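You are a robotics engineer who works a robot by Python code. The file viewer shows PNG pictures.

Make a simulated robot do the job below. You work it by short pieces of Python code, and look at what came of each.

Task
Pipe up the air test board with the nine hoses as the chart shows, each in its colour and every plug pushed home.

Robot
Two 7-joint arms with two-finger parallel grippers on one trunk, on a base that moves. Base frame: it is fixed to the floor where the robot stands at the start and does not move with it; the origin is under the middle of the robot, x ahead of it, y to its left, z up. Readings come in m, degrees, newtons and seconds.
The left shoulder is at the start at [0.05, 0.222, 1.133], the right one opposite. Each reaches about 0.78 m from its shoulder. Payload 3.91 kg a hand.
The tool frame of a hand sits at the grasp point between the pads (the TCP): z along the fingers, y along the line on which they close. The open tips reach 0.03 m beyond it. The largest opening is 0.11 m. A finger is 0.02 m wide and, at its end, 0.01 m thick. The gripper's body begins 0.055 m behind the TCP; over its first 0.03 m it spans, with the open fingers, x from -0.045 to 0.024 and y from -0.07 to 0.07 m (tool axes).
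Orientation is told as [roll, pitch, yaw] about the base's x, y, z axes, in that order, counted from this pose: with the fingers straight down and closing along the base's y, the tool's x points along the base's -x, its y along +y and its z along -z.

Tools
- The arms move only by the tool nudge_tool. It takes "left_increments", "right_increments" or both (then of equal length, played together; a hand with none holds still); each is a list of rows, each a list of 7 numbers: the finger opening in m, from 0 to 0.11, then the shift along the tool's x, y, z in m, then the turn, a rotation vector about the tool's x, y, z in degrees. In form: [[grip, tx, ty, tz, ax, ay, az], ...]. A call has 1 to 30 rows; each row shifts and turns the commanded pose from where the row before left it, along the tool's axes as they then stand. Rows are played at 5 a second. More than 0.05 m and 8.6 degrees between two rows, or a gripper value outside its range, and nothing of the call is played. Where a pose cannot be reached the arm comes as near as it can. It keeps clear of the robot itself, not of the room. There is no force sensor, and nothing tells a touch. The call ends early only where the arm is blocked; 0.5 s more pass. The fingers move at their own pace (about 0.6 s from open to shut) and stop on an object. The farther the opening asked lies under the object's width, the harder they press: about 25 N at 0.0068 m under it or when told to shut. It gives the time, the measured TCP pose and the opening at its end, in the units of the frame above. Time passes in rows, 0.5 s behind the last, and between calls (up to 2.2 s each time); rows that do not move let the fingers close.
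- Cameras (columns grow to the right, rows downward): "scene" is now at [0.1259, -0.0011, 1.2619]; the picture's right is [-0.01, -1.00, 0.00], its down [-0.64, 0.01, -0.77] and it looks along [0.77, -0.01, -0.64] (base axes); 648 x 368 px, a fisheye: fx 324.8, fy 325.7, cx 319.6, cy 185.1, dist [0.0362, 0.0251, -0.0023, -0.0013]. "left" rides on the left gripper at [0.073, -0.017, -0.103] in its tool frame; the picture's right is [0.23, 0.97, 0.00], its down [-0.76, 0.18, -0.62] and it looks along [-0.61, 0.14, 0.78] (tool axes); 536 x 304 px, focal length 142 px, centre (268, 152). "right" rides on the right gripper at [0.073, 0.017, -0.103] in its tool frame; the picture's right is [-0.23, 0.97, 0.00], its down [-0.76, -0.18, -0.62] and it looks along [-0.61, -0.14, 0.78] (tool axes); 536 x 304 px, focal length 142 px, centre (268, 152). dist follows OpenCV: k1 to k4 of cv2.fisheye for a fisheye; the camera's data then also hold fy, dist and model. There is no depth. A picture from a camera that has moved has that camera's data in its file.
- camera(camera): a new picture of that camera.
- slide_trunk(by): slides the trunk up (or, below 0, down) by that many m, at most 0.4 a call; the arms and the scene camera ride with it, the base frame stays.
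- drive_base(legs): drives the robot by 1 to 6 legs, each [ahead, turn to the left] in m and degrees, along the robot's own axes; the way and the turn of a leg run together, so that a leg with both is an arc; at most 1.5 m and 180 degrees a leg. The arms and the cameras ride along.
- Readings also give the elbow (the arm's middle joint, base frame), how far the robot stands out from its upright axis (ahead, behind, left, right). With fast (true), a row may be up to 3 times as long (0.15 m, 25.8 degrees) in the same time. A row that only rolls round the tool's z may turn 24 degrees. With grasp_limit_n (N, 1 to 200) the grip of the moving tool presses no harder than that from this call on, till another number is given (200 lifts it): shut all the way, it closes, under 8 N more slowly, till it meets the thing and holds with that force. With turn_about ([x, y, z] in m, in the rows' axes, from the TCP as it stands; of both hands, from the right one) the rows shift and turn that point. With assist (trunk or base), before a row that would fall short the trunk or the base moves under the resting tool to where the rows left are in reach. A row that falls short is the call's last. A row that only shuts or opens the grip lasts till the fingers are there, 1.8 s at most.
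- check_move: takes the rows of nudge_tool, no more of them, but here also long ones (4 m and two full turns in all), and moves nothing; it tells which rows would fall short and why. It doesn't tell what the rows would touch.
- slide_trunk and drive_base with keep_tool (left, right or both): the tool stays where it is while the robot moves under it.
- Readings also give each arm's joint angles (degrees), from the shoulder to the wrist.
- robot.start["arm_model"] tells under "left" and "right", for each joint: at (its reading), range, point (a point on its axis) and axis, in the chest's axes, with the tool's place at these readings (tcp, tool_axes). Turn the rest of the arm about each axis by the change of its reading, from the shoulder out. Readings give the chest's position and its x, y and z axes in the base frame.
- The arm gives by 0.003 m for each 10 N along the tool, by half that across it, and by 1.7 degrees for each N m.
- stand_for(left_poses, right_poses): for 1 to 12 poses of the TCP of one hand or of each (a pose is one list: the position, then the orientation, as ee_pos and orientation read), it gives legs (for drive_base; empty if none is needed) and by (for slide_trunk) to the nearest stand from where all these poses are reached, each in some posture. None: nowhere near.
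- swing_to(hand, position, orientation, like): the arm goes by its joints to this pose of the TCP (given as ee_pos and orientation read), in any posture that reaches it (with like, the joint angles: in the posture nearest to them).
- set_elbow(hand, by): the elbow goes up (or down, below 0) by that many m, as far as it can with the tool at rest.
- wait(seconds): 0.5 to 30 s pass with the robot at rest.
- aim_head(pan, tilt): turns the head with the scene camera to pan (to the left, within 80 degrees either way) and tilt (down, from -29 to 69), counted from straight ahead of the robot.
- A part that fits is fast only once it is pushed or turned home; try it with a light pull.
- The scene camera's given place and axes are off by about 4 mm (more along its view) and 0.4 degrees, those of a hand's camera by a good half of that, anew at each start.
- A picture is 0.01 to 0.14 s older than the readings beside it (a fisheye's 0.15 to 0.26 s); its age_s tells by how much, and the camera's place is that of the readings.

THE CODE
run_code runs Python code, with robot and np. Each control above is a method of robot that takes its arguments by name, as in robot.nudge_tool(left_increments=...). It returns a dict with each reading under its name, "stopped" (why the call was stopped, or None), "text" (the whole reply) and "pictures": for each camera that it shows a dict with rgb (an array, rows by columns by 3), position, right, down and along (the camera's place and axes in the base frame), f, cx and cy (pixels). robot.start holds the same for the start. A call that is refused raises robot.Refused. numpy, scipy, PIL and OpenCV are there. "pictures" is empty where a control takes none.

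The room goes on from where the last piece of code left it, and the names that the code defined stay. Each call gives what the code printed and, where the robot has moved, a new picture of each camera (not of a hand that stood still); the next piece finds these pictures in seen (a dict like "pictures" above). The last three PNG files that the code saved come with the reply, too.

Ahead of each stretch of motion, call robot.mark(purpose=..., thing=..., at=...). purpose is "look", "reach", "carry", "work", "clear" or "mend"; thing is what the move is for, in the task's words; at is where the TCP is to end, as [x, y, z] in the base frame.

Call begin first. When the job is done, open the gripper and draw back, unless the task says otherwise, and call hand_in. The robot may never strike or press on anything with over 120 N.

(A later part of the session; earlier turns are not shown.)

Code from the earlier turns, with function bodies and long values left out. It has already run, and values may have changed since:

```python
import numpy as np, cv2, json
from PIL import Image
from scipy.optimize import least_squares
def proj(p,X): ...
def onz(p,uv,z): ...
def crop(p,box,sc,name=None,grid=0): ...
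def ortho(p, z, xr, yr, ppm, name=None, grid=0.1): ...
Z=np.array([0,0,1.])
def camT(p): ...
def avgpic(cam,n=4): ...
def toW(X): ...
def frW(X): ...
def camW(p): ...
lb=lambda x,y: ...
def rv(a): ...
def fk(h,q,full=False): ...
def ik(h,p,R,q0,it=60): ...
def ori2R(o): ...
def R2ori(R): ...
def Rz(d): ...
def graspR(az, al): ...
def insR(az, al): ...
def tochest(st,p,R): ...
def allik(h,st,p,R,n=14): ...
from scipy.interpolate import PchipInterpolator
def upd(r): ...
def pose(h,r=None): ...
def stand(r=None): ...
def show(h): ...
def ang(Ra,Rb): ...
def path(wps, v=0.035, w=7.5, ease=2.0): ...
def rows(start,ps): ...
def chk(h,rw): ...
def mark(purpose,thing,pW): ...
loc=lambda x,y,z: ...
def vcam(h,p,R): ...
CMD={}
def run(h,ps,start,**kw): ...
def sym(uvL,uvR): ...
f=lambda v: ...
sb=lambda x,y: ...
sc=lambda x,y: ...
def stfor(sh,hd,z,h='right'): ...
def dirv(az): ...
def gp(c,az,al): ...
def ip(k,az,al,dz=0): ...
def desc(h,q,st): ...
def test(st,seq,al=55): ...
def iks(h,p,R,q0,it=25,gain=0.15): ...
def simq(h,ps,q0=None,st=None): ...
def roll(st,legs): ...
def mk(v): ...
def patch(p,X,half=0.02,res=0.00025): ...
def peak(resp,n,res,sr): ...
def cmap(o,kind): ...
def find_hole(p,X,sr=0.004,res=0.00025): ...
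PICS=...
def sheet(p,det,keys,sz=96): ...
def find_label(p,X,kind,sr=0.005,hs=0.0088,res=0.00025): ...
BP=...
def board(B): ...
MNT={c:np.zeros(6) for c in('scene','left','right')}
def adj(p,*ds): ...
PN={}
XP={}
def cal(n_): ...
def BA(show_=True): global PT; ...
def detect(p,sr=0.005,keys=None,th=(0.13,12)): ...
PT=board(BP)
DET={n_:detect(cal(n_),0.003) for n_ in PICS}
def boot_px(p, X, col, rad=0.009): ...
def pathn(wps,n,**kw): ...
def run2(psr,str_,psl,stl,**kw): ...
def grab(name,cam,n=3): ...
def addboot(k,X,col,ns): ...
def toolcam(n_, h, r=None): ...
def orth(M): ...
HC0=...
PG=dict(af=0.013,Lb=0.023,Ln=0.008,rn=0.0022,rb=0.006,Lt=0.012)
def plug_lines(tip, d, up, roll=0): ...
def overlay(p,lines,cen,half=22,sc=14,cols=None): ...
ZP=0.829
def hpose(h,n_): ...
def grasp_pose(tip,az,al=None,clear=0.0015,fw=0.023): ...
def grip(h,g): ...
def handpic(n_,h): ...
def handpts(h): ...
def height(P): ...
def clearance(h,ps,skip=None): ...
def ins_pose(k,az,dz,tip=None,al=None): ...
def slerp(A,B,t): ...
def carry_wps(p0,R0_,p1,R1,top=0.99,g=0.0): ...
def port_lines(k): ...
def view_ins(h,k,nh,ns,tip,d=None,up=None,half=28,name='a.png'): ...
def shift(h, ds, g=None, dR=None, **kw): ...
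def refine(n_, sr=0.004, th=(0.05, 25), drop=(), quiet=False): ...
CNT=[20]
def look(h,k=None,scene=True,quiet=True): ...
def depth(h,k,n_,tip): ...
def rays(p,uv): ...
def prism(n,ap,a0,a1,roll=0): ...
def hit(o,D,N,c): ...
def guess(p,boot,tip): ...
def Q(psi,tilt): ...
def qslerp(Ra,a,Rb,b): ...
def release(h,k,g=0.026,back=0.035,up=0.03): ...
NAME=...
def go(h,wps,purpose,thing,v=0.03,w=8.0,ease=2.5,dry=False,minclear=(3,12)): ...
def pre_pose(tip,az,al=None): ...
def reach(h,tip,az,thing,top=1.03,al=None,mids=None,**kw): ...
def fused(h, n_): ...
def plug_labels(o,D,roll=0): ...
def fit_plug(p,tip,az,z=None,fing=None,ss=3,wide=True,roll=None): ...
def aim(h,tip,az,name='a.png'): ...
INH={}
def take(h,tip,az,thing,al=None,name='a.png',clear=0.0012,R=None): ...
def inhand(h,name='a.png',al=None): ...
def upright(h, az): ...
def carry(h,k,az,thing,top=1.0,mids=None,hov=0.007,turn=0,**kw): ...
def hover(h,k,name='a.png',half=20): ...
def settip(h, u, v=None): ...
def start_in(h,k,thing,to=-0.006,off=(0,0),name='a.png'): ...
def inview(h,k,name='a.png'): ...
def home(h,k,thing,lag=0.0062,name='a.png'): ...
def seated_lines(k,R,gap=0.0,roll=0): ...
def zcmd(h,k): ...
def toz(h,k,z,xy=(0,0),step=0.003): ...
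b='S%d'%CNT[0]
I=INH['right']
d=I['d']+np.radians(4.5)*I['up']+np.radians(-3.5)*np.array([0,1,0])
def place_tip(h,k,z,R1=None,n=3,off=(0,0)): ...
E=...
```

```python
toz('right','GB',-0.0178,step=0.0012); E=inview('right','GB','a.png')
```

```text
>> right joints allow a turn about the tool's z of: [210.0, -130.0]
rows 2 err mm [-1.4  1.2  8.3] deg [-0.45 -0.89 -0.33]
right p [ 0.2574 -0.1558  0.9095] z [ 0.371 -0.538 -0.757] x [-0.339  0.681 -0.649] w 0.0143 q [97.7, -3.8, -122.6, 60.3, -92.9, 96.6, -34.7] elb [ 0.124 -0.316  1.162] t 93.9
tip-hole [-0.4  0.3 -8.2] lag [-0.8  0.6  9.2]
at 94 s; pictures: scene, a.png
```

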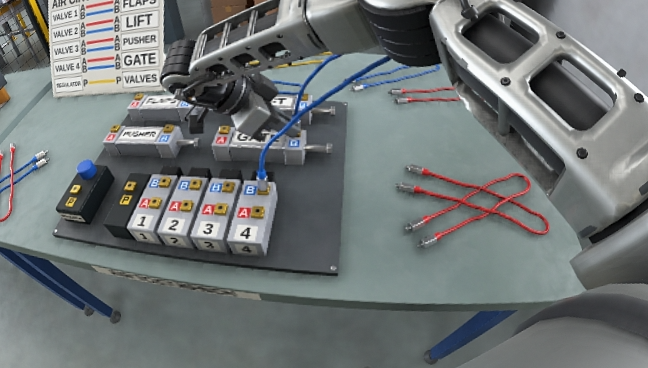

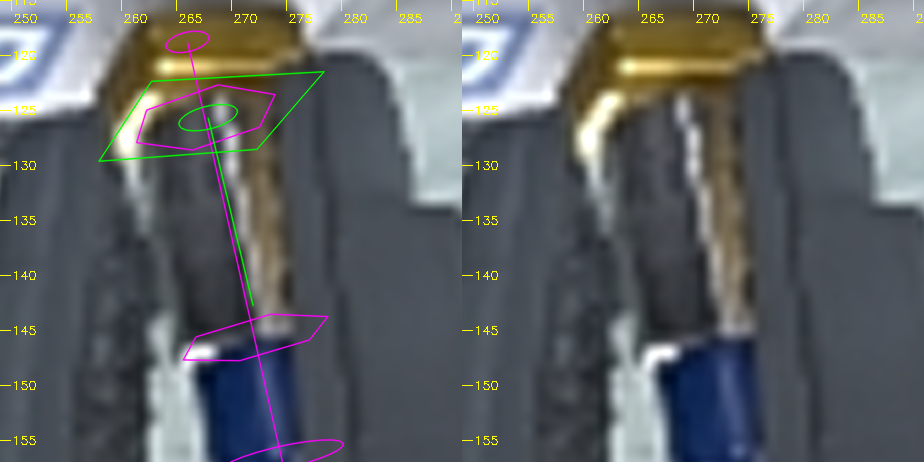

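```python
INH['right']['tip']=INH['right']['tip']-0.001*INH['right']['d']
mark('work','light pull on the blue plug in GATE B',CMD['right'][0]+[0,0,0.010])
print(zcmd('right','GB'))
toz('right','GB',-0.0042,step=0.004); E0=inview('right','GB','a.png')
toz('right','GB',-0.0015); E=inview('right','GB','b.png')
```

```text
-0.016800001684346366
>> right joints allow a turn about the tool's z of: [210.0, -130.0]
rows 4 err mm [-0.3  0.4 -3.9] deg [ 0.22  0.22 -0.  ]
right p [ 0.2585 -0.1566  0.9099] z [ 0.359 -0.527 -0.77 ] x [-0.355  0.686 -0.635] w 0.0143 q [98.2, -3.0, -122.1, 60.9, -92.2, 96.3, -35.2] elb [ 0.127 -0.32   1.164] t 95.0
tip-hole [-0.5  0.2 -7.3] lag [-0.1 -0.1 -2.9]
>> right joints allow a turn about the tool's z of: [210.0, -130.0]
rows 2 err mm [-0.8 -0.3 -4.1] deg [ 0.38  0.57 -0.29]
right p [ 0.258  -0.1573  0.9124] z [ 0.352 -0.527 -0.774] x [-0.355  0.69  -0.631] w 0.014 q [98.4, -2.7, -121.8, 61.2, -92.0, 96.4, -35.3] elb [ 0.125 -0.317  1.166] t 95.8
tip-hole [-0.7 -0.2 -5.4] lag [-0.2 -0.5 -3.6]
at 96 s; pictures: scene, right, a.png, b.png
```

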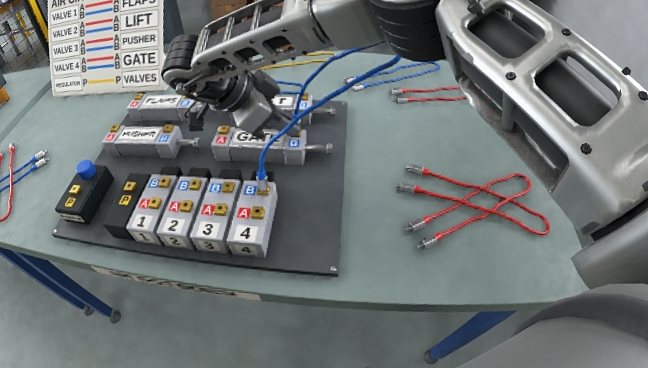

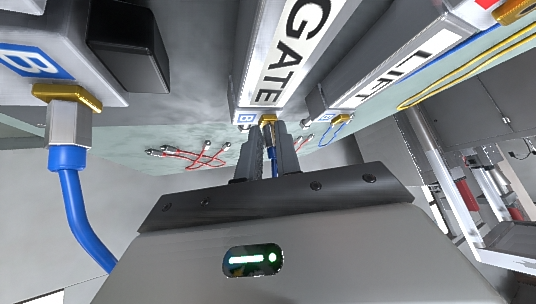

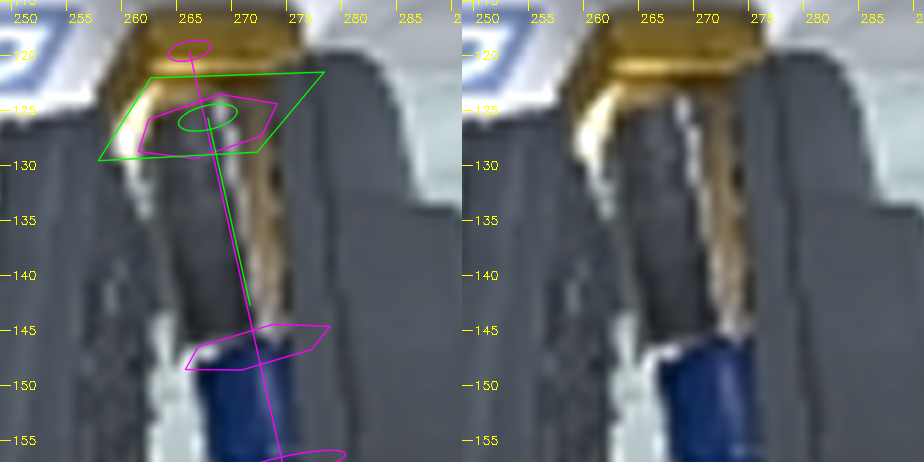

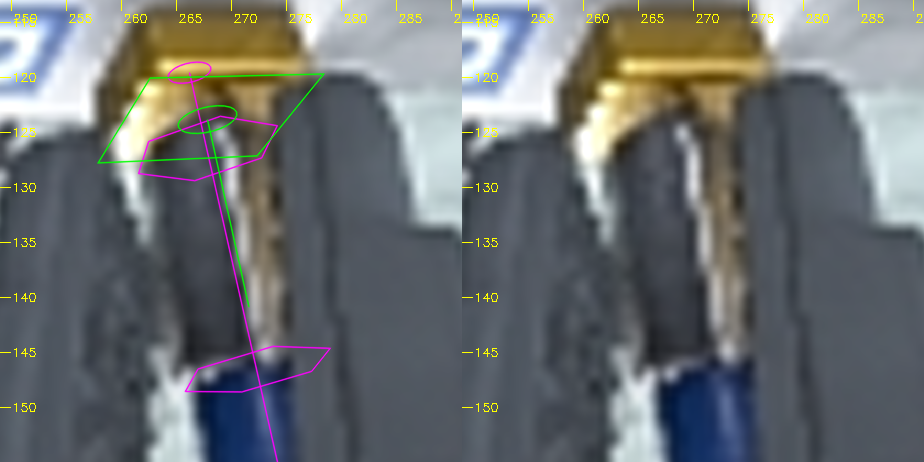

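```python
a='R%d'%CNT[0]; a0='R%d'%(CNT[0]-1)
crop(cal(a0),(20,70,120,185),10,'a.png',5)
print(cal(a0)['position']-PT['h4B'])
```

```text
[0.0693 0.1015 0.063 ]
at 96 s; pictures: a.png
```

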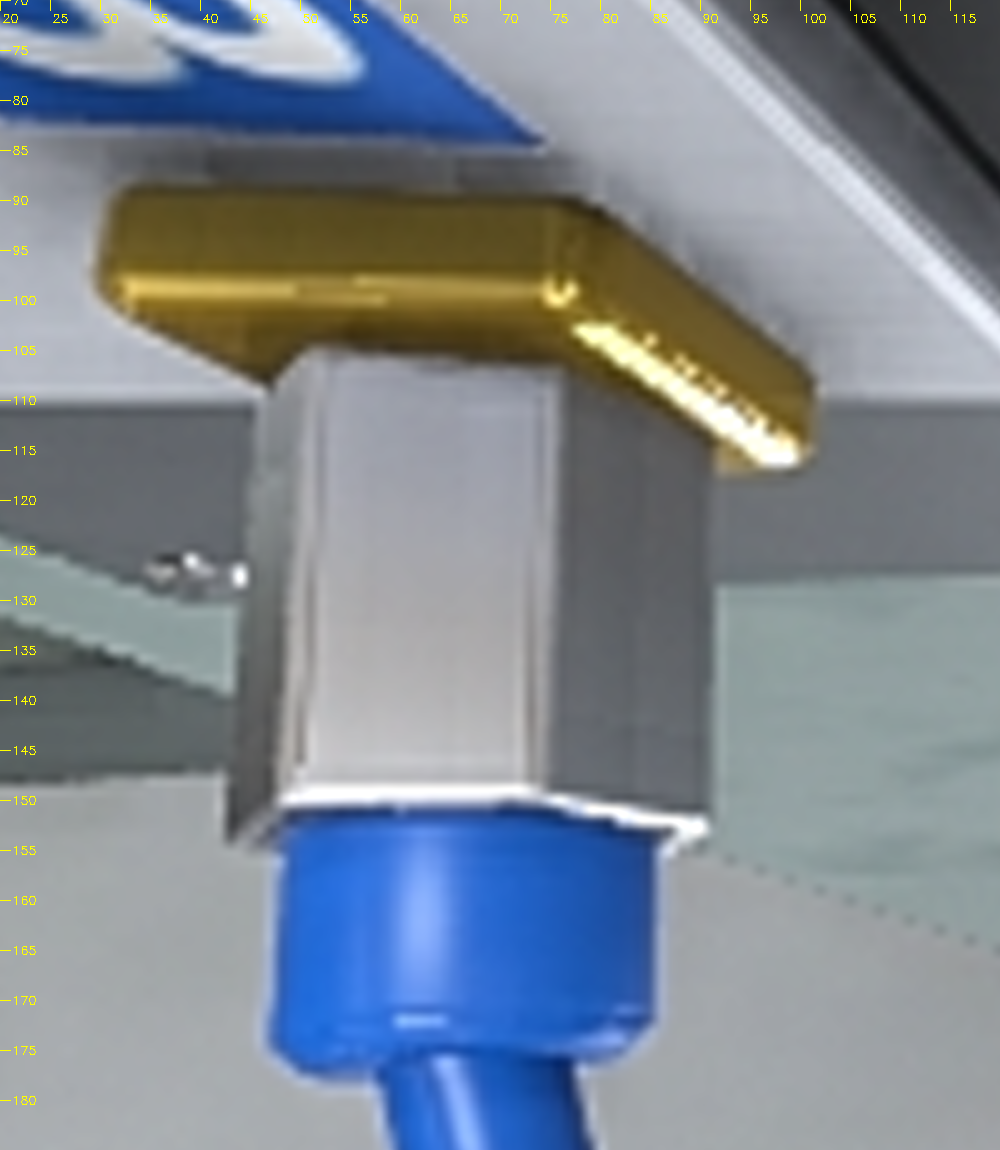

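```python
c=cal(a0); X=PT['h4B']; Rb=Rz(BP['psi'])
hb=np.array([(45.9,109),(51,104.5),(76,106.3),(91.5,114.3)]); ht=np.array([(42.5,154.7),(48.3,149.3),(74,149.2),(90.7,152.2)])
def model(x):
    off=x[0:3]*1e-3; hw=x[3]*1e-3; gap,Lb,af=x[4:7]*1e-3; tl=rv(np.radians([x[7],x[8],0])); ro=x[9]; O=X+off; b=0.0004
    P=[O+Rb@[-(hw-b),hw-b,-0.008],O+Rb@[hw-b,hw-b,-0.008],O+Rb@[hw-b,-(hw-b),-0.008],O+Rb@[hw-0.0007,hw-0.0007,-0.0005],O+Rb@[hw-0.001,-(hw-0.001),-0.0002],O+Rb@[-(hw-0.0007),hw-0.0007,-0.0005]]
    rc=af/2/np.cos(np.pi/6); H=np.array([rc*dirv(ro+a_) for a_ in(120,60,0,-60)])
    return np.vstack([P,O+[0,0,gap]+H@tl.T,O+[0,0,gap]+(H+[0,0,Lb])@tl.T])
uv=np.vstack([[(31.5,88.4),(77.3,89.7),(101.5,108),(76,99.2),(98.5,116.3),(31.5,98.7)],hb,ht])
f=lambda x: np.r_[(proj(c,model(x))-uv).ravel()/0.4,x[:3]/1.0]
s_=least_squares(f,[0,0,0,9,0,23.5,13,0,0,55]); print(s_.x.round(2)); print((proj(c,model(s_.x))-uv).round(1).tolist()); print(np.sqrt(np.diag(np.linalg.inv(s_.jac.T@s_.jac))).round(2))
```

```text
[-1.54 -1.31 -0.81  8.76  0.91 24.43 13.32  2.02  1.77 42.  ]
[[0.3, -1.4], [1.7, -0.8], [-0.5, -1.6], [1.4, 1.9], [-0.2, 0.3], [-0.6, 1.6], [-0.8, 0.8], [0.1, -0.2], [-0.4, 0.2], [-0.9, -1.1], [-0.4, -0.6], [0.0, 0.5], [0.5, -0.1], [-0.3, 0.1]]
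[0.48 0.7  0.47 0.07 0.17 0.28 0.14 1.03 0.69 0.57]
at 96 s; pictures: none, as the robot has not moved
```

```python
mark('mend','blue hose plug home in GATE B',CMD['right'][0]+[0,0,-0.006])
toz('right','GB',-0.0135); E=inview('right','GB','a.png')
```

```text
>> right joints allow a turn about the tool's z of: [210.0, -130.0]
rows 5 err mm [-0.6  0.5  5.7] deg [-0.32 -0.48 -0.38]
right p [ 0.2582 -0.1565  0.9102] z [ 0.365 -0.536 -0.761] x [-0.343  0.683 -0.645] w 0.014 q [97.8, -3.6, -122.3, 60.1, -92.6, 96.8, -35.0] elb [ 0.123 -0.317  1.162] t 97.0
tip-hole [ 0.  -1.1 -6.6] lag [-0.  -0.8  6.7]
at 97 s; pictures: scene, a.png
```

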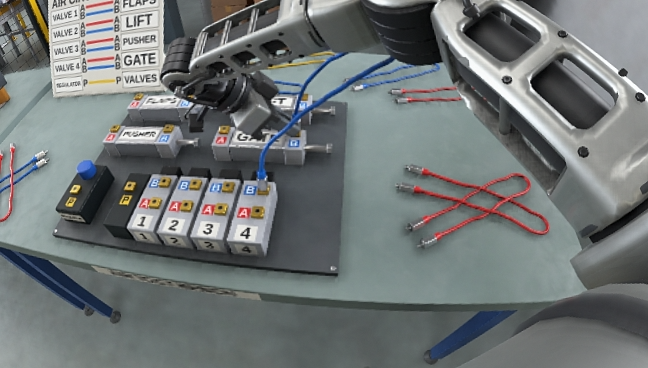

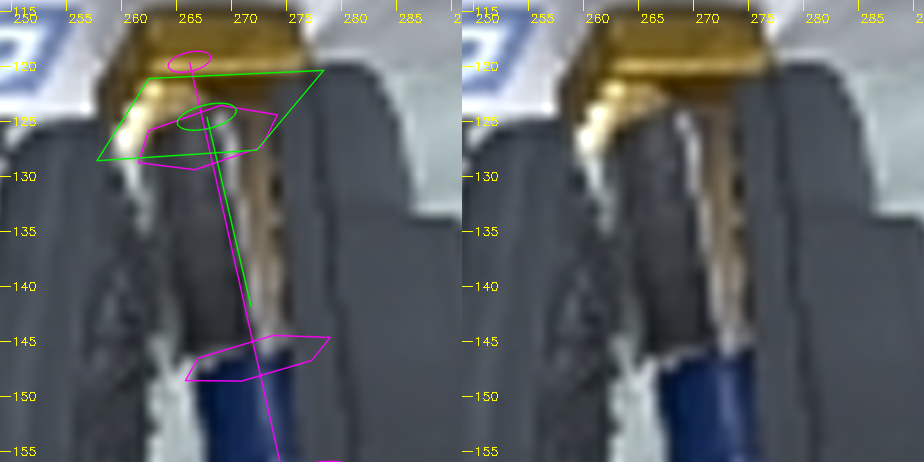

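```python
toz('right','GB',-0.0158,step=0.0012); E=inview('right','GB','a.png')
```

```text
>> right joints allow a turn about the tool's z of: [210.0, -130.0]
rows 2 err mm [-1.1  1.1  7.8] deg [-0.34 -0.66 -0.36]
right p [ 0.2577 -0.1559  0.91  ] z [ 0.367 -0.537 -0.76 ] x [-0.341  0.682 -0.647] w 0.014 q [97.7, -3.6, -122.4, 60.4, -92.9, 96.7, -34.7] elb [ 0.122 -0.312  1.161] t 97.6
tip-hole [-0.7  1.2 -6.7] lag [-1.1  1.3  8.8]
at 98 s; pictures: scene, a.png
```

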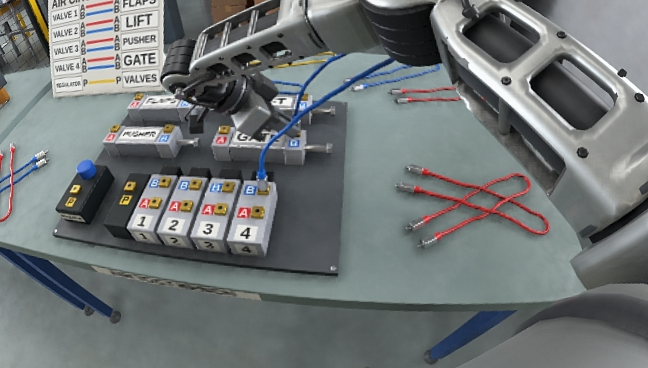

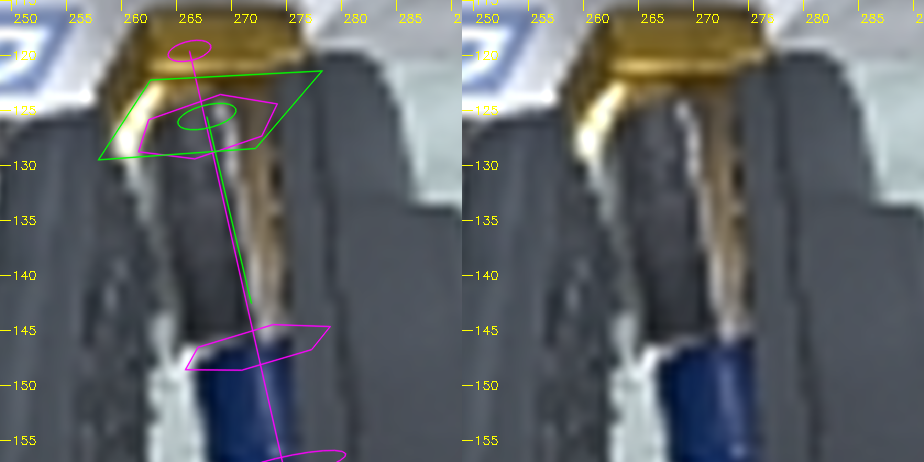

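```python
mark('work','light pull on the blue plug in GATE B',CMD['right'][0]+[0,0,0.009])
toz('right','GB',-0.0054,step=0.004); E=inview('right','GB','a.png'); aH='R%d'%CNT[0]
release('right','GB'); a,b=look('right','GB'); print(list(DET[a]),list(DET['R23']))
PG.update(Lb=0.024,Ln=0.008,af=0.0133)
p,R=hpose('right',a)
Image.fromarray(np.hstack([overlay(cal(a),seated_lines('GB',R,roll=10),PT['hGB']+[0,0,0.017],20,15,[(255,0,255)]*3+[(0,255,0)]),overlay(cal('R23'),seated_lines('4B',insR(-45,55)),PT['h4B']+[0,0,0.017],20,15,[(255,0,255)]*3+[(0,255,0)])])).save('b.png')
```

```text
>> right joints allow a turn about the tool's z of: [210.0, -130.0]
rows 3 err mm [-0.8  0.8 -2.3] deg [ 0.18 -0.14 -0.15]
right p [ 0.2581 -0.1562  0.9103] z [ 0.362 -0.528 -0.768] x [-0.349  0.687 -0.637] w 0.014 q [98.1, -3.1, -122.1, 61.0, -92.5, 96.4, -34.9] elb [ 0.123 -0.316  1.163] t 98.4
tip-hole [-0.9  1.2 -6.6] lag [-0.8  1.  -1.2]
>> right joints allow a turn about the tool's z of: [210.0, -130.0]
rows 5 err mm [-0.5 -1.3 -0.6] deg [0.2  0.04 0.02]
right p [ 0.2457 -0.1397  0.9689] z [ 0.362 -0.527 -0.769] x [-0.353  0.686 -0.636] w 0.0259 q [103.7, -4.9, -118.5, 60.3, -89.3, 101.9, -37.1] elb [ 0.114 -0.307  1.194] t 100.0
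['h4A', 'lGB', 'hLB', 'lLB'] ['h3A', 'h3B', 'l3B', 'h4A', 'l4A', 'l4B', 'hGA', 'lGA', 'hGB', 'hLA', 'lLA', 'hLB']
at 100 s; pictures: scene, right, a.png, b.png
```

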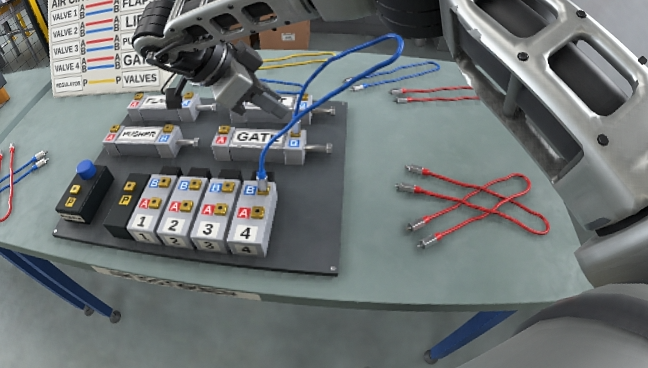

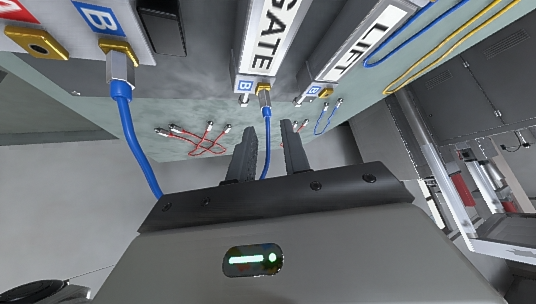

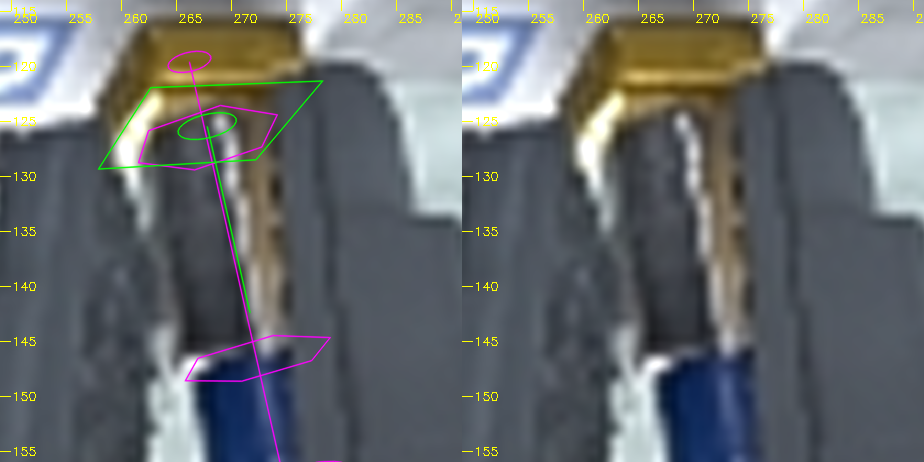

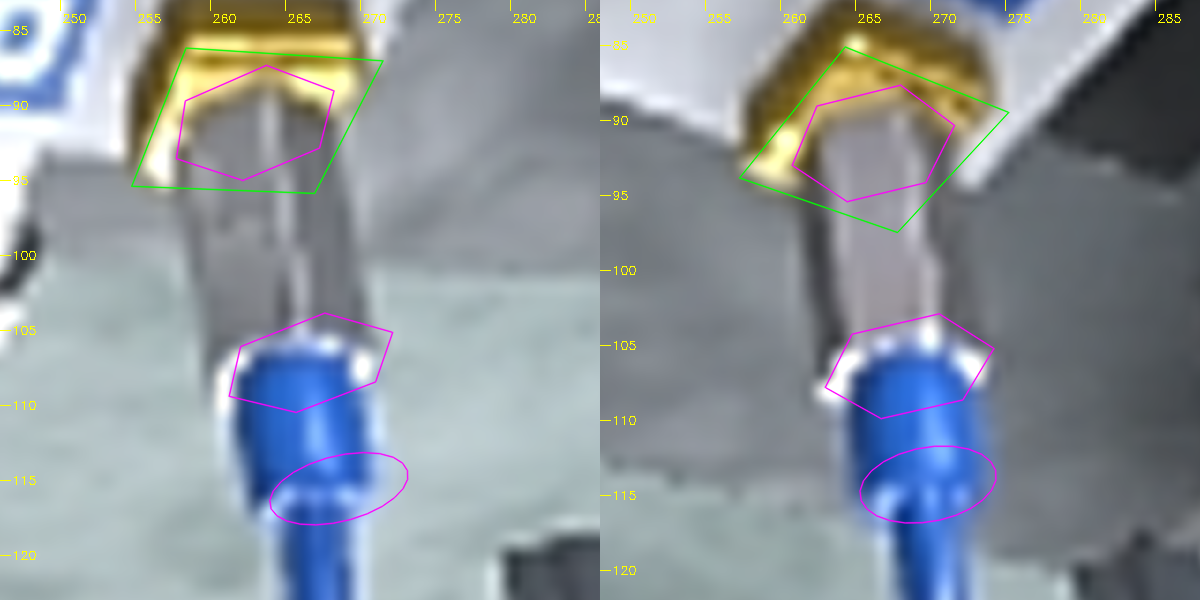

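```python
S_=cal(b); L_=grab('Lx','left',2); del PICS['Lx']
crop(L_,(300,0,536,200),3,'a.png',20)
for z in(1.0,1.05,1.1): print(z,onz(S_,(401,42),z),onz(S_,(340,85),z-0.03))
for k,t,az in(('Ra2',XP['Ra2']+0.0378*dirv(78),78),('Ra1',XP['Ra1']+0.0378*dirv(74),74)): print(k,fit_plug(S_,t,az))
```

```text
1.0 [ 0.3946 -0.3533  1.    ] [ 0.2825 -0.2489  0.97  ]
1.05 [ 0.2842 -0.3334  1.05  ] [ 0.2041 -0.2499  1.02  ]
1.1 [ 0.1738 -0.3136  1.1   ] [ 0.1257 -0.2509  1.07  ]
Ra2 (array([ 0.204 , -0.3527,  0.829 ]), np.float64(80.28780453738406), np.float64(10.07), np.float64(-0.049817644685953955))
Ra1 (array([ 0.2504, -0.3732,  0.829 ]), np.float64(75.2270331795414), np.float64(9.79), np.float64(0.08615393157573245))
at 100 s; pictures: a.png
```

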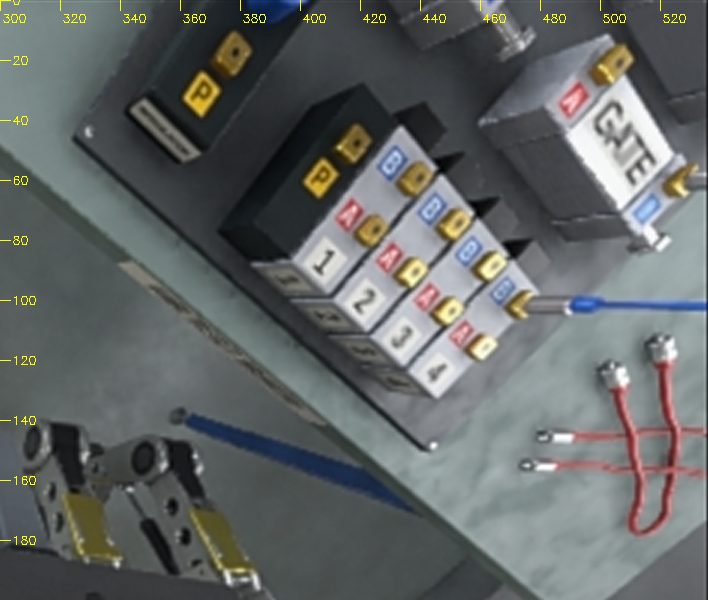

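```python
def arch(k1,k2,apex):
    A=PT['h'+k1]+[0,0,0.036]; B=PT['h'+k2]+[0,0,0.036]; apex=np.array(apex,float); u=(B-A)/np.linalg.norm(B-A); m=(A+B)/2
    P=np.array([A,A+[0,0,0.04]+0.06*(apex-m),A+0.68*(apex-m)+[0,0,0.03]+0.12*(B-A),apex,B+0.68*(apex-m)+[0,0,0.03]-0.12*(B-A),B+[0,0,0.04]+0.06*(apex-m),B])
    t=np.r_[0,np.cumsum(np.linalg.norm(np.diff(P,axis=0),axis=1))]; return PchipInterpolator(t,P)(np.linspace(0,t[-1],40))
HOSE={'4B':arch('4B','GB',(0.2,-0.32,1.085))}
def segd(P,a,b):
    t=np.clip((P-a)@(b-a)/((b-a)@(b-a)),0,1); return np.linalg.norm(P-a-t[:,None]*(b-a),axis=1)
def boxd(Q,lo,hi): return np.linalg.norm(np.maximum(0,np.maximum(np.array(lo)-Q,Q-np.array(hi))),axis=1)
def hose_clear(h,ps,o,st=None):
    if not HOSE: return
    st=stand() if st is None else st; P=np.vstack(list(HOSE.values())); out=[]; c=HC0[h][0]
    for (p,R,g),(q,e) in zip(ps,o):
        pts=fk(h,q,True)[2]@Rz(st[2]).T+[st[0],st[1],st[3]]; Q=(P-p)@R
        hand=min(boxd(Q,[-0.01,-0.025,-0.06],[0.01,0.025,0.03]).min(),boxd(Q,[-0.045,-0.075,-0.125],[0.028,0.075,-0.055]).min(),segd(Q,c*[1.12,1,1.1],np.array([0.04,0,-0.14])).min()-0.022,segd(Q,np.array([0,0,-0.12]),np.array([0,0,-0.19])).min()-0.05)
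        out.append((hand,min(segd(P,pts[3],pts[5]).min()-0.045,segd(P,pts[1],pts[3]).min()-0.055)))
    out=(np.array(out)*1e3).round().astype(int); print('to hoses: hand',out[::2,0].tolist(),'arm',out[::2,1].tolist())
def go(h,wps,purpose,thing,v=0.033,w=8.0,ease=2.5,dry=False,minclear=(3,12)):
    ps=path(wps,v=v,w=w,ease=ease); cl=clearance(h,ps); o=simq(h,ps)
    print('rows',len(ps),'clear',cl.min(1),cl.argmin(1),'sim end',o[-1][0].round(0),'max err',round(max(e for _,e in o),4)); hose_clear(h,ps,o)
    chunks=[ps] if len(ps)<=30 else [ps[:len(ps)//2],ps[len(ps)//2:]]
    t=robot.check_move(**{h+'_increments':rows(wps[0],ps if len(ps)<=30 else ps[::-2][::-1])})['text']
    if dry or 'every row is in reach' not in t or cl[0].min()<minclear[0] or cl[1].min()<minclear[1]: print('NOT RUN:',t); return False
    mark(purpose,thing,wps[-1][0]); st_=wps[0]
    for c in chunks: run(h,c,st_); st_=c[-1]
    return True
CMD['right']=fused('right',a)[:2]
TP,AZ=np.array([0.204,-0.3527,0.829]),80.3
mids=[((0.24,-0.15,1.09),0.15),((0.22,-0.29,1.16),0.45),((0.2,-0.43,1.09),0.75),((0.193,-0.43,0.97),0.95)]
reach('right',TP,AZ,'red hose, first plug',mids=mids,dry=True)
```

```text
rows 23 clear [39 59] [22 22] sim end [  80.   95. -109.  115.  -37.   31.  -84.] max err 0.0001
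to hoses: hand [22, 40, 73, 79, 60, 37, 46, 84, 103, 126, 133, 138] arm [67, 94, 133, 163, 187, 205, 215, 225, 211, 211, 220, 224]
NOT RUN: every row is in reach
at 100 s; pictures: scene
```

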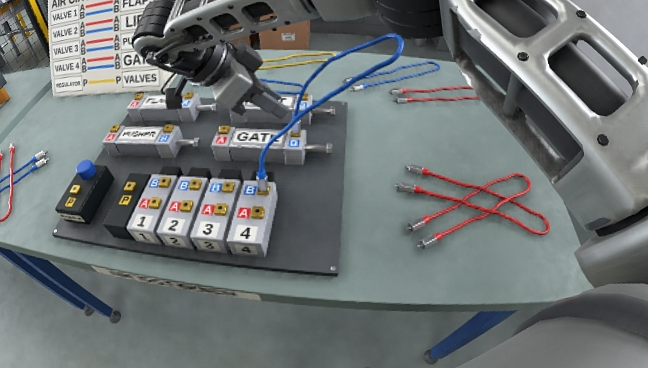

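```python
if reach('right',TP,AZ,'red hose, first plug',mids=mids): TP,AZ=aim('right',TP,AZ)
```

```text
rows 23 clear [39 59] [22 22] sim end [  80.   95. -109.  115.  -37.   31.  -84.] max err 0.0001
to hoses: hand [22, 40, 73, 79, 60, 37, 46, 84, 103, 126, 133, 138] arm [67, 94, 133, 163, 187, 205, 215, 225, 211, 211, 220, 224]
>> right joints allow a turn about the tool's z of: [250.0, -100.0]
rows 23 err mm [-1.   1.2  2.3] deg [-0.11 -0.04 -0.03]
right p [ 0.1918 -0.417   0.8889] z [ 0.139  0.806 -0.575] x [0.096 0.567 0.818] w 0.0259 q [100.2, 96.3, -127.4, 115.1, -41.6, 32.4, -79.7] elb [-0.034 -0.743  1.12 ] t 105.5
spread [[0.3, -0.9, -0.4], [0.2, -0.6, -0.5]]
plug [ 0.2083 -0.3547  0.829 ] 76.5 8.41 roll 5 moved [ 4.3 -2.   0. ] -3.8
at 106 s; pictures: scene, right, a.png
```

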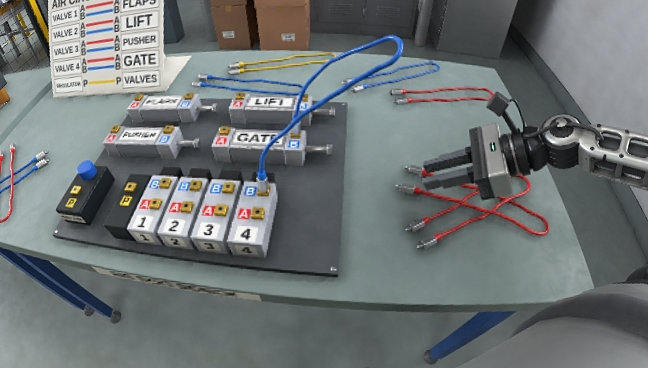

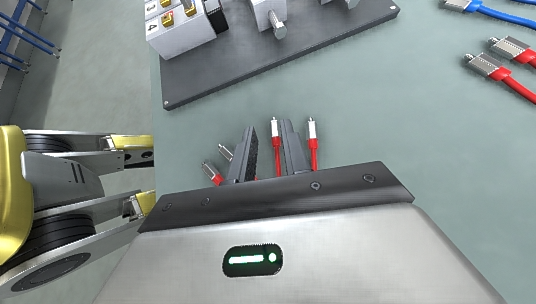

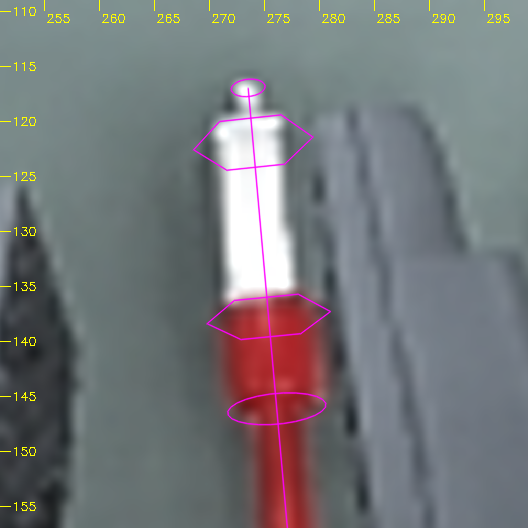

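```python
HIP='R%d'%CNT[0]; HIPST=stand()
take('right',TP,AZ,'red hose, first plug')
mids=[((0.195,-0.405,0.92),0.05),((0.17,-0.39,1.08),0.3),((0.135,-0.27,1.14),0.6),((0.095,-0.15,1.06),0.9),((0.085,-0.133,0.98),1.0)]
carry('right','4A',-45,'red hose',mids=mids,v=0.032,dry=True)
```

```text
>> right joints allow a turn about the tool's z of: [270.0, -80.0]
rows 8 err mm [0.8 1.3 0.1] deg [ 0.01  0.06 -0.15]
right p [ 0.1994 -0.394   0.8492] z [ 0.193  0.796 -0.574] x [0.136 0.557 0.819] w 0.0141 q [95.4, 87.6, -132.7, 113.2, -26.3, 18.9, -93.1] elb [ 0.007 -0.723  1.12 ] t 107.5
no marks
spread [[-1.2, -0.9, -0.3], [-1.5, -1.0, -1.0]] corner above table mm 0.9
in hand [ 7.6  0.4 45.2] [ 0.574 -0.013  0.819] roll 6 7.87 px [266.7 118.7]
rows 24 clear [ 6 27] [0 0] sim end [ 101.   -6. -110.   92.  -90.  102.  -17.] max err 0.0002
to hoses: hand [137, 115, 92, 91, 48, 19, 39, 49, 50, 39, 27, 25] arm [215, 200, 179, 175, 190, 195, 194, 181, 166, 143, 107, 75]
NOT RUN: every row is in reach
at 108 s; pictures: scene, right, a.png
```

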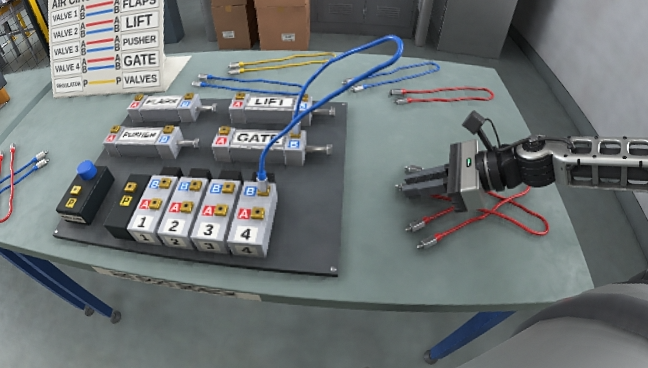

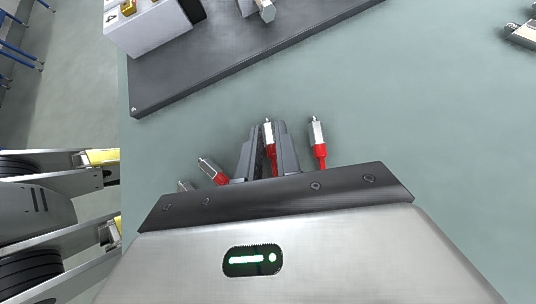

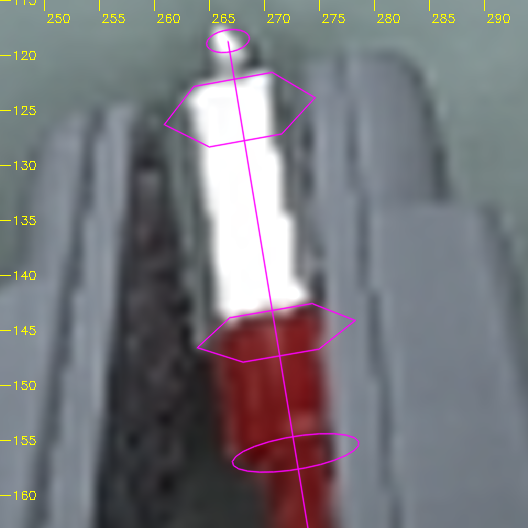

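```python
def square(h): d=INH[h]['d'].copy(); d[1]=0.3*d[1]; INH[h]['d']=d/np.linalg.norm(d)
square('right')
mids=[((0.195,-0.405,0.92),0.05),((0.165,-0.40,1.08),0.3),((0.125,-0.275,1.14),0.6),((0.09,-0.15,1.06),0.9),((0.085,-0.133,0.98),1.0)]
E=carry('right','4A',-45,'red hose',mids=mids,v=0.032)
```

```text
rows 25 clear [ 6 26] [0 0] sim end [ 101.   -6. -110.   92.  -90.  102.  -17.] max err 0.0002
to hoses: hand [137, 116, 93, 97, 61, 29, 34, 49, 53, 49, 31, 25, 25] arm [215, 200, 180, 178, 196, 200, 200, 190, 175, 156, 126, 88, 68]
>> right joints allow a turn about the tool's z of: [190.0, -150.0]
rows 25 err mm [ 0.3  1.2 -0.3] deg [ 0.27  0.24 -0.08]
right p [ 0.085  -0.1287  0.928 ] z [ 0.404 -0.401 -0.822] x [-0.579  0.584 -0.569] w 0.0141 q [107.0, -8.5, -115.4, 91.8, -83.5, 95.6, -17.6] elb [ 0.102 -0.296  1.212] t 112.9
marks ['h2B', 'h3A', 'l3A', 'h3B', 'l3B', 'h4A', 'l4A', 'l4B', 'hGA', 'lGA', 'hLA', 'lLA', 'hLB']
tip-hole mm [0.4 0.8 7.4] axis [-0.004  0.003 -1.   ] hole px resid [0.14 0.02]
at 113 s; pictures: scene, right, a.png
```

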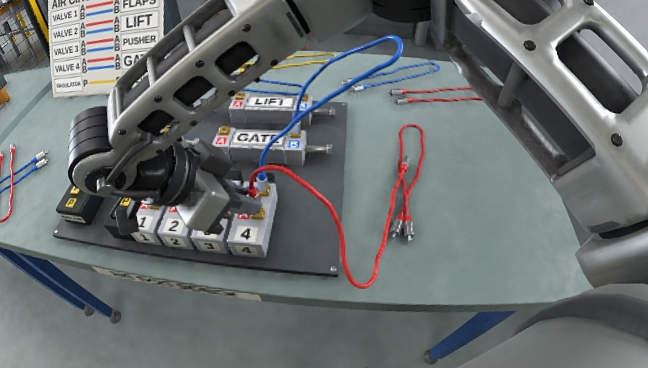

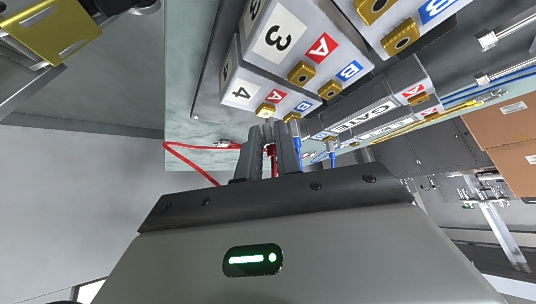

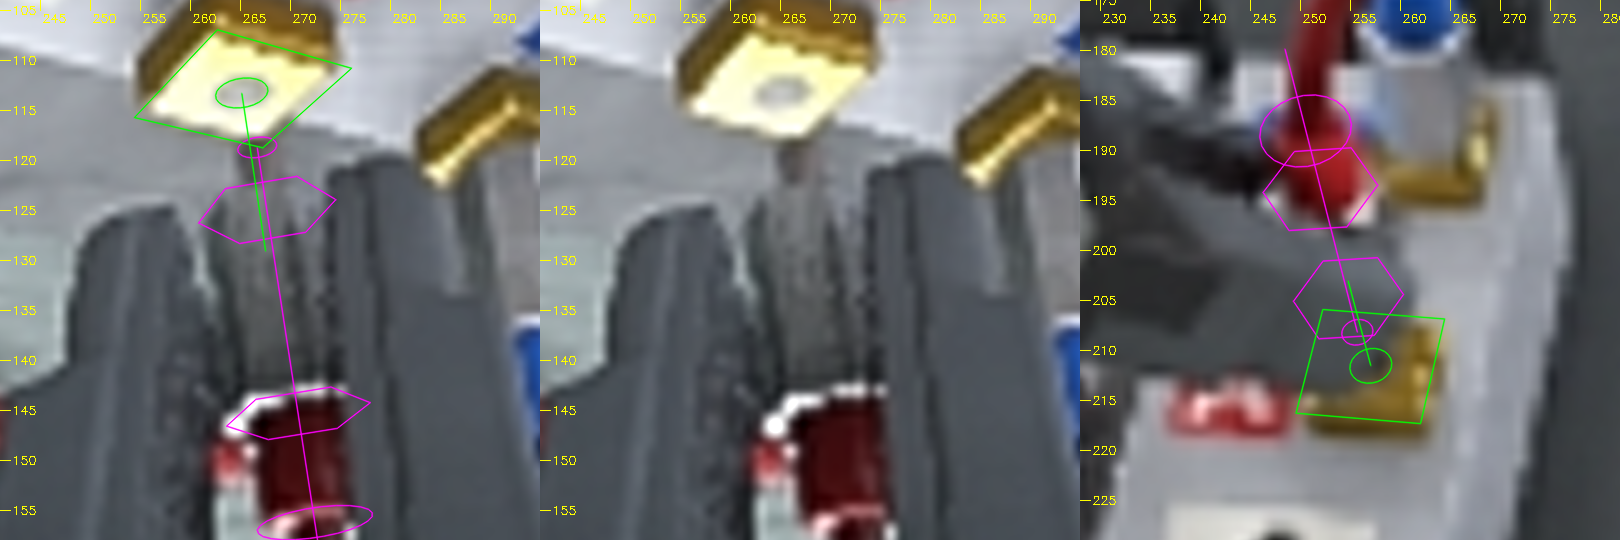

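```python
def home(h,k,thing,lag=0.0083,name='a.png'):
    p,R=CMD[h]; z0=zcmd(h,k); dz=-0.008-lag-z0
    mark('work',thing+' plug home in '+NAME[k]+', then a light pull',p+[0,0,dz+lag])
    shift(h,[[0,0,dz*f] for f in(0.33,0.64,0.87,1,1,1)]+[[0,0,dz+x] for x in(0.004,0.008,lag+0.002)]); return inview(h,k,name)
def plug_in(h,k,thing,off=(0,0)):
    e=start_in(h,k,thing,to=-0.0075,off=off,name='a.png')
    if e[2]<-2.0: return home(h,k,thing,name='b.png')
    print('DID NOT ENTER')
def deeper(h,mm):
    tc=toolcam(None,h); I=INH[h]; d=I['tip']-tc['position']; I['tip']=I['tip']+mm*1e-3*d/np.linalg.norm(d)
settip('right',266.3); deeper('right',0.4)
E=plug_in('right','4A','red hose')
```

```text
correct [0.2 0.3 7.2]
>> right joints allow a turn about the tool's z of: [190.0, -150.0]
rows 6 err mm [-2.4 -0.1  2.8] deg [-0.09 -0.52  0.04]
right p [ 0.0826 -0.1296  0.9169] z [ 0.413 -0.402 -0.817] x [-0.575  0.58  -0.576] w 0.0144 q [106.6, -9.4, -117.2, 91.7, -83.8, 94.2, -16.8] elb [ 0.098 -0.292  1.208] t 114.6
tip-hole [ 0.4 -0.8 -3.7] lag [ 0.  -0.8  3.7]
>> right joints allow a turn about the tool's z of: [190.0, -150.0]
rows 9 err mm [-0.3  0.3 -2.2] deg [-0.19  0.43  0.03]
right p [ 0.0847 -0.1293  0.9134] z [ 0.4   -0.403 -0.823] x [-0.585  0.58  -0.568] w 0.0143 q [105.9, -9.4, -117.5, 91.1, -83.6, 93.8, -17.5] elb [ 0.095 -0.288  1.203] t 116.6
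tip-hole [ 0.4 -1.  -9.7] lag [ 0.7 -0.7 -3.7]
at 117 s; pictures: scene, right, a.png, b.png
```

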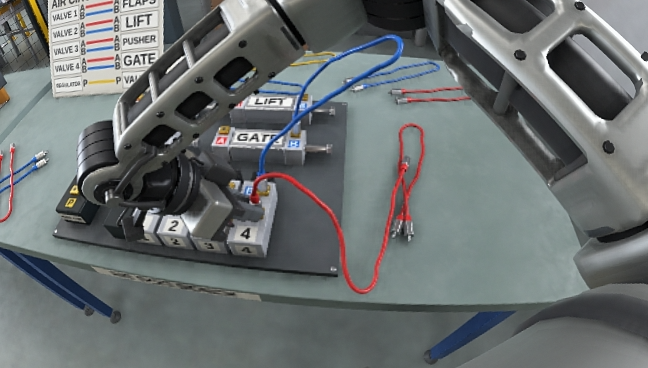

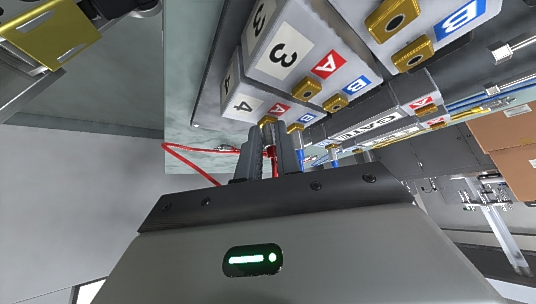

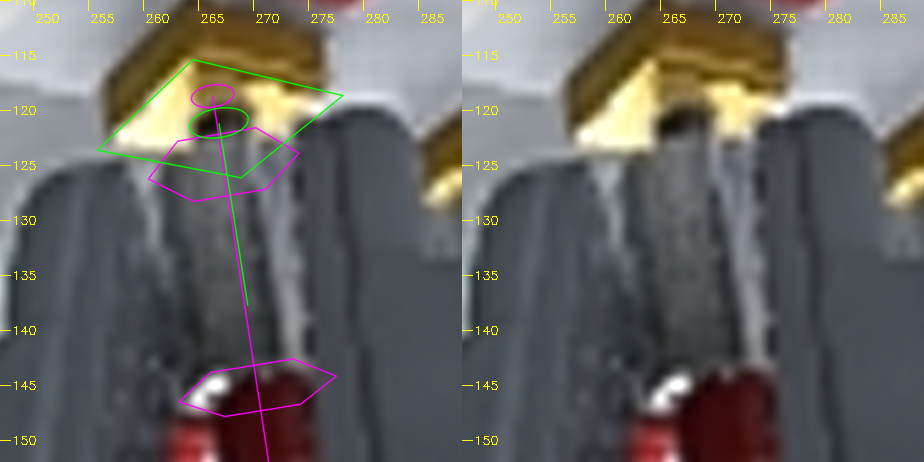

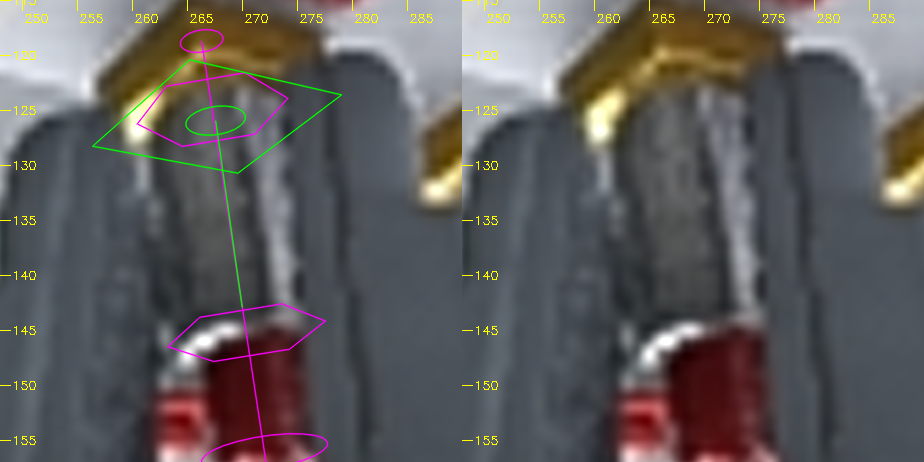

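```python
release('right','4A'); a,b=look('right','4A'); CMD['right']=fused('right',a)[:2]
S_=camW(avgpic('scene',5)); S_=adj(S_,MNT['scene'],PN[b])
Image.fromarray(np.hstack([crop(S_,(365,115,440,260),6,None,10)[:840],ortho(S_,ZP,(0.06,0.41),(-0.5,-0.25),2400,None,0.05)[:840]])).save('a.png')
```

```text
>> right joints allow a turn about the tool's z of: [190.0, -150.0]
rows 5 err mm [-0.4 -0.3  0.2] deg [-0.03  0.13 -0.04]
right p [ 0.0705 -0.1158  0.9746] z [ 0.403 -0.402 -0.822] x [-0.581  0.582 -0.569] w 0.0261 q [112.0, -10.1, -110.7, 90.1, -78.3, 99.9, -19.2] elb [ 0.087 -0.289  1.237] t 118.3
at 118 s; pictures: scene, right, a.png
```

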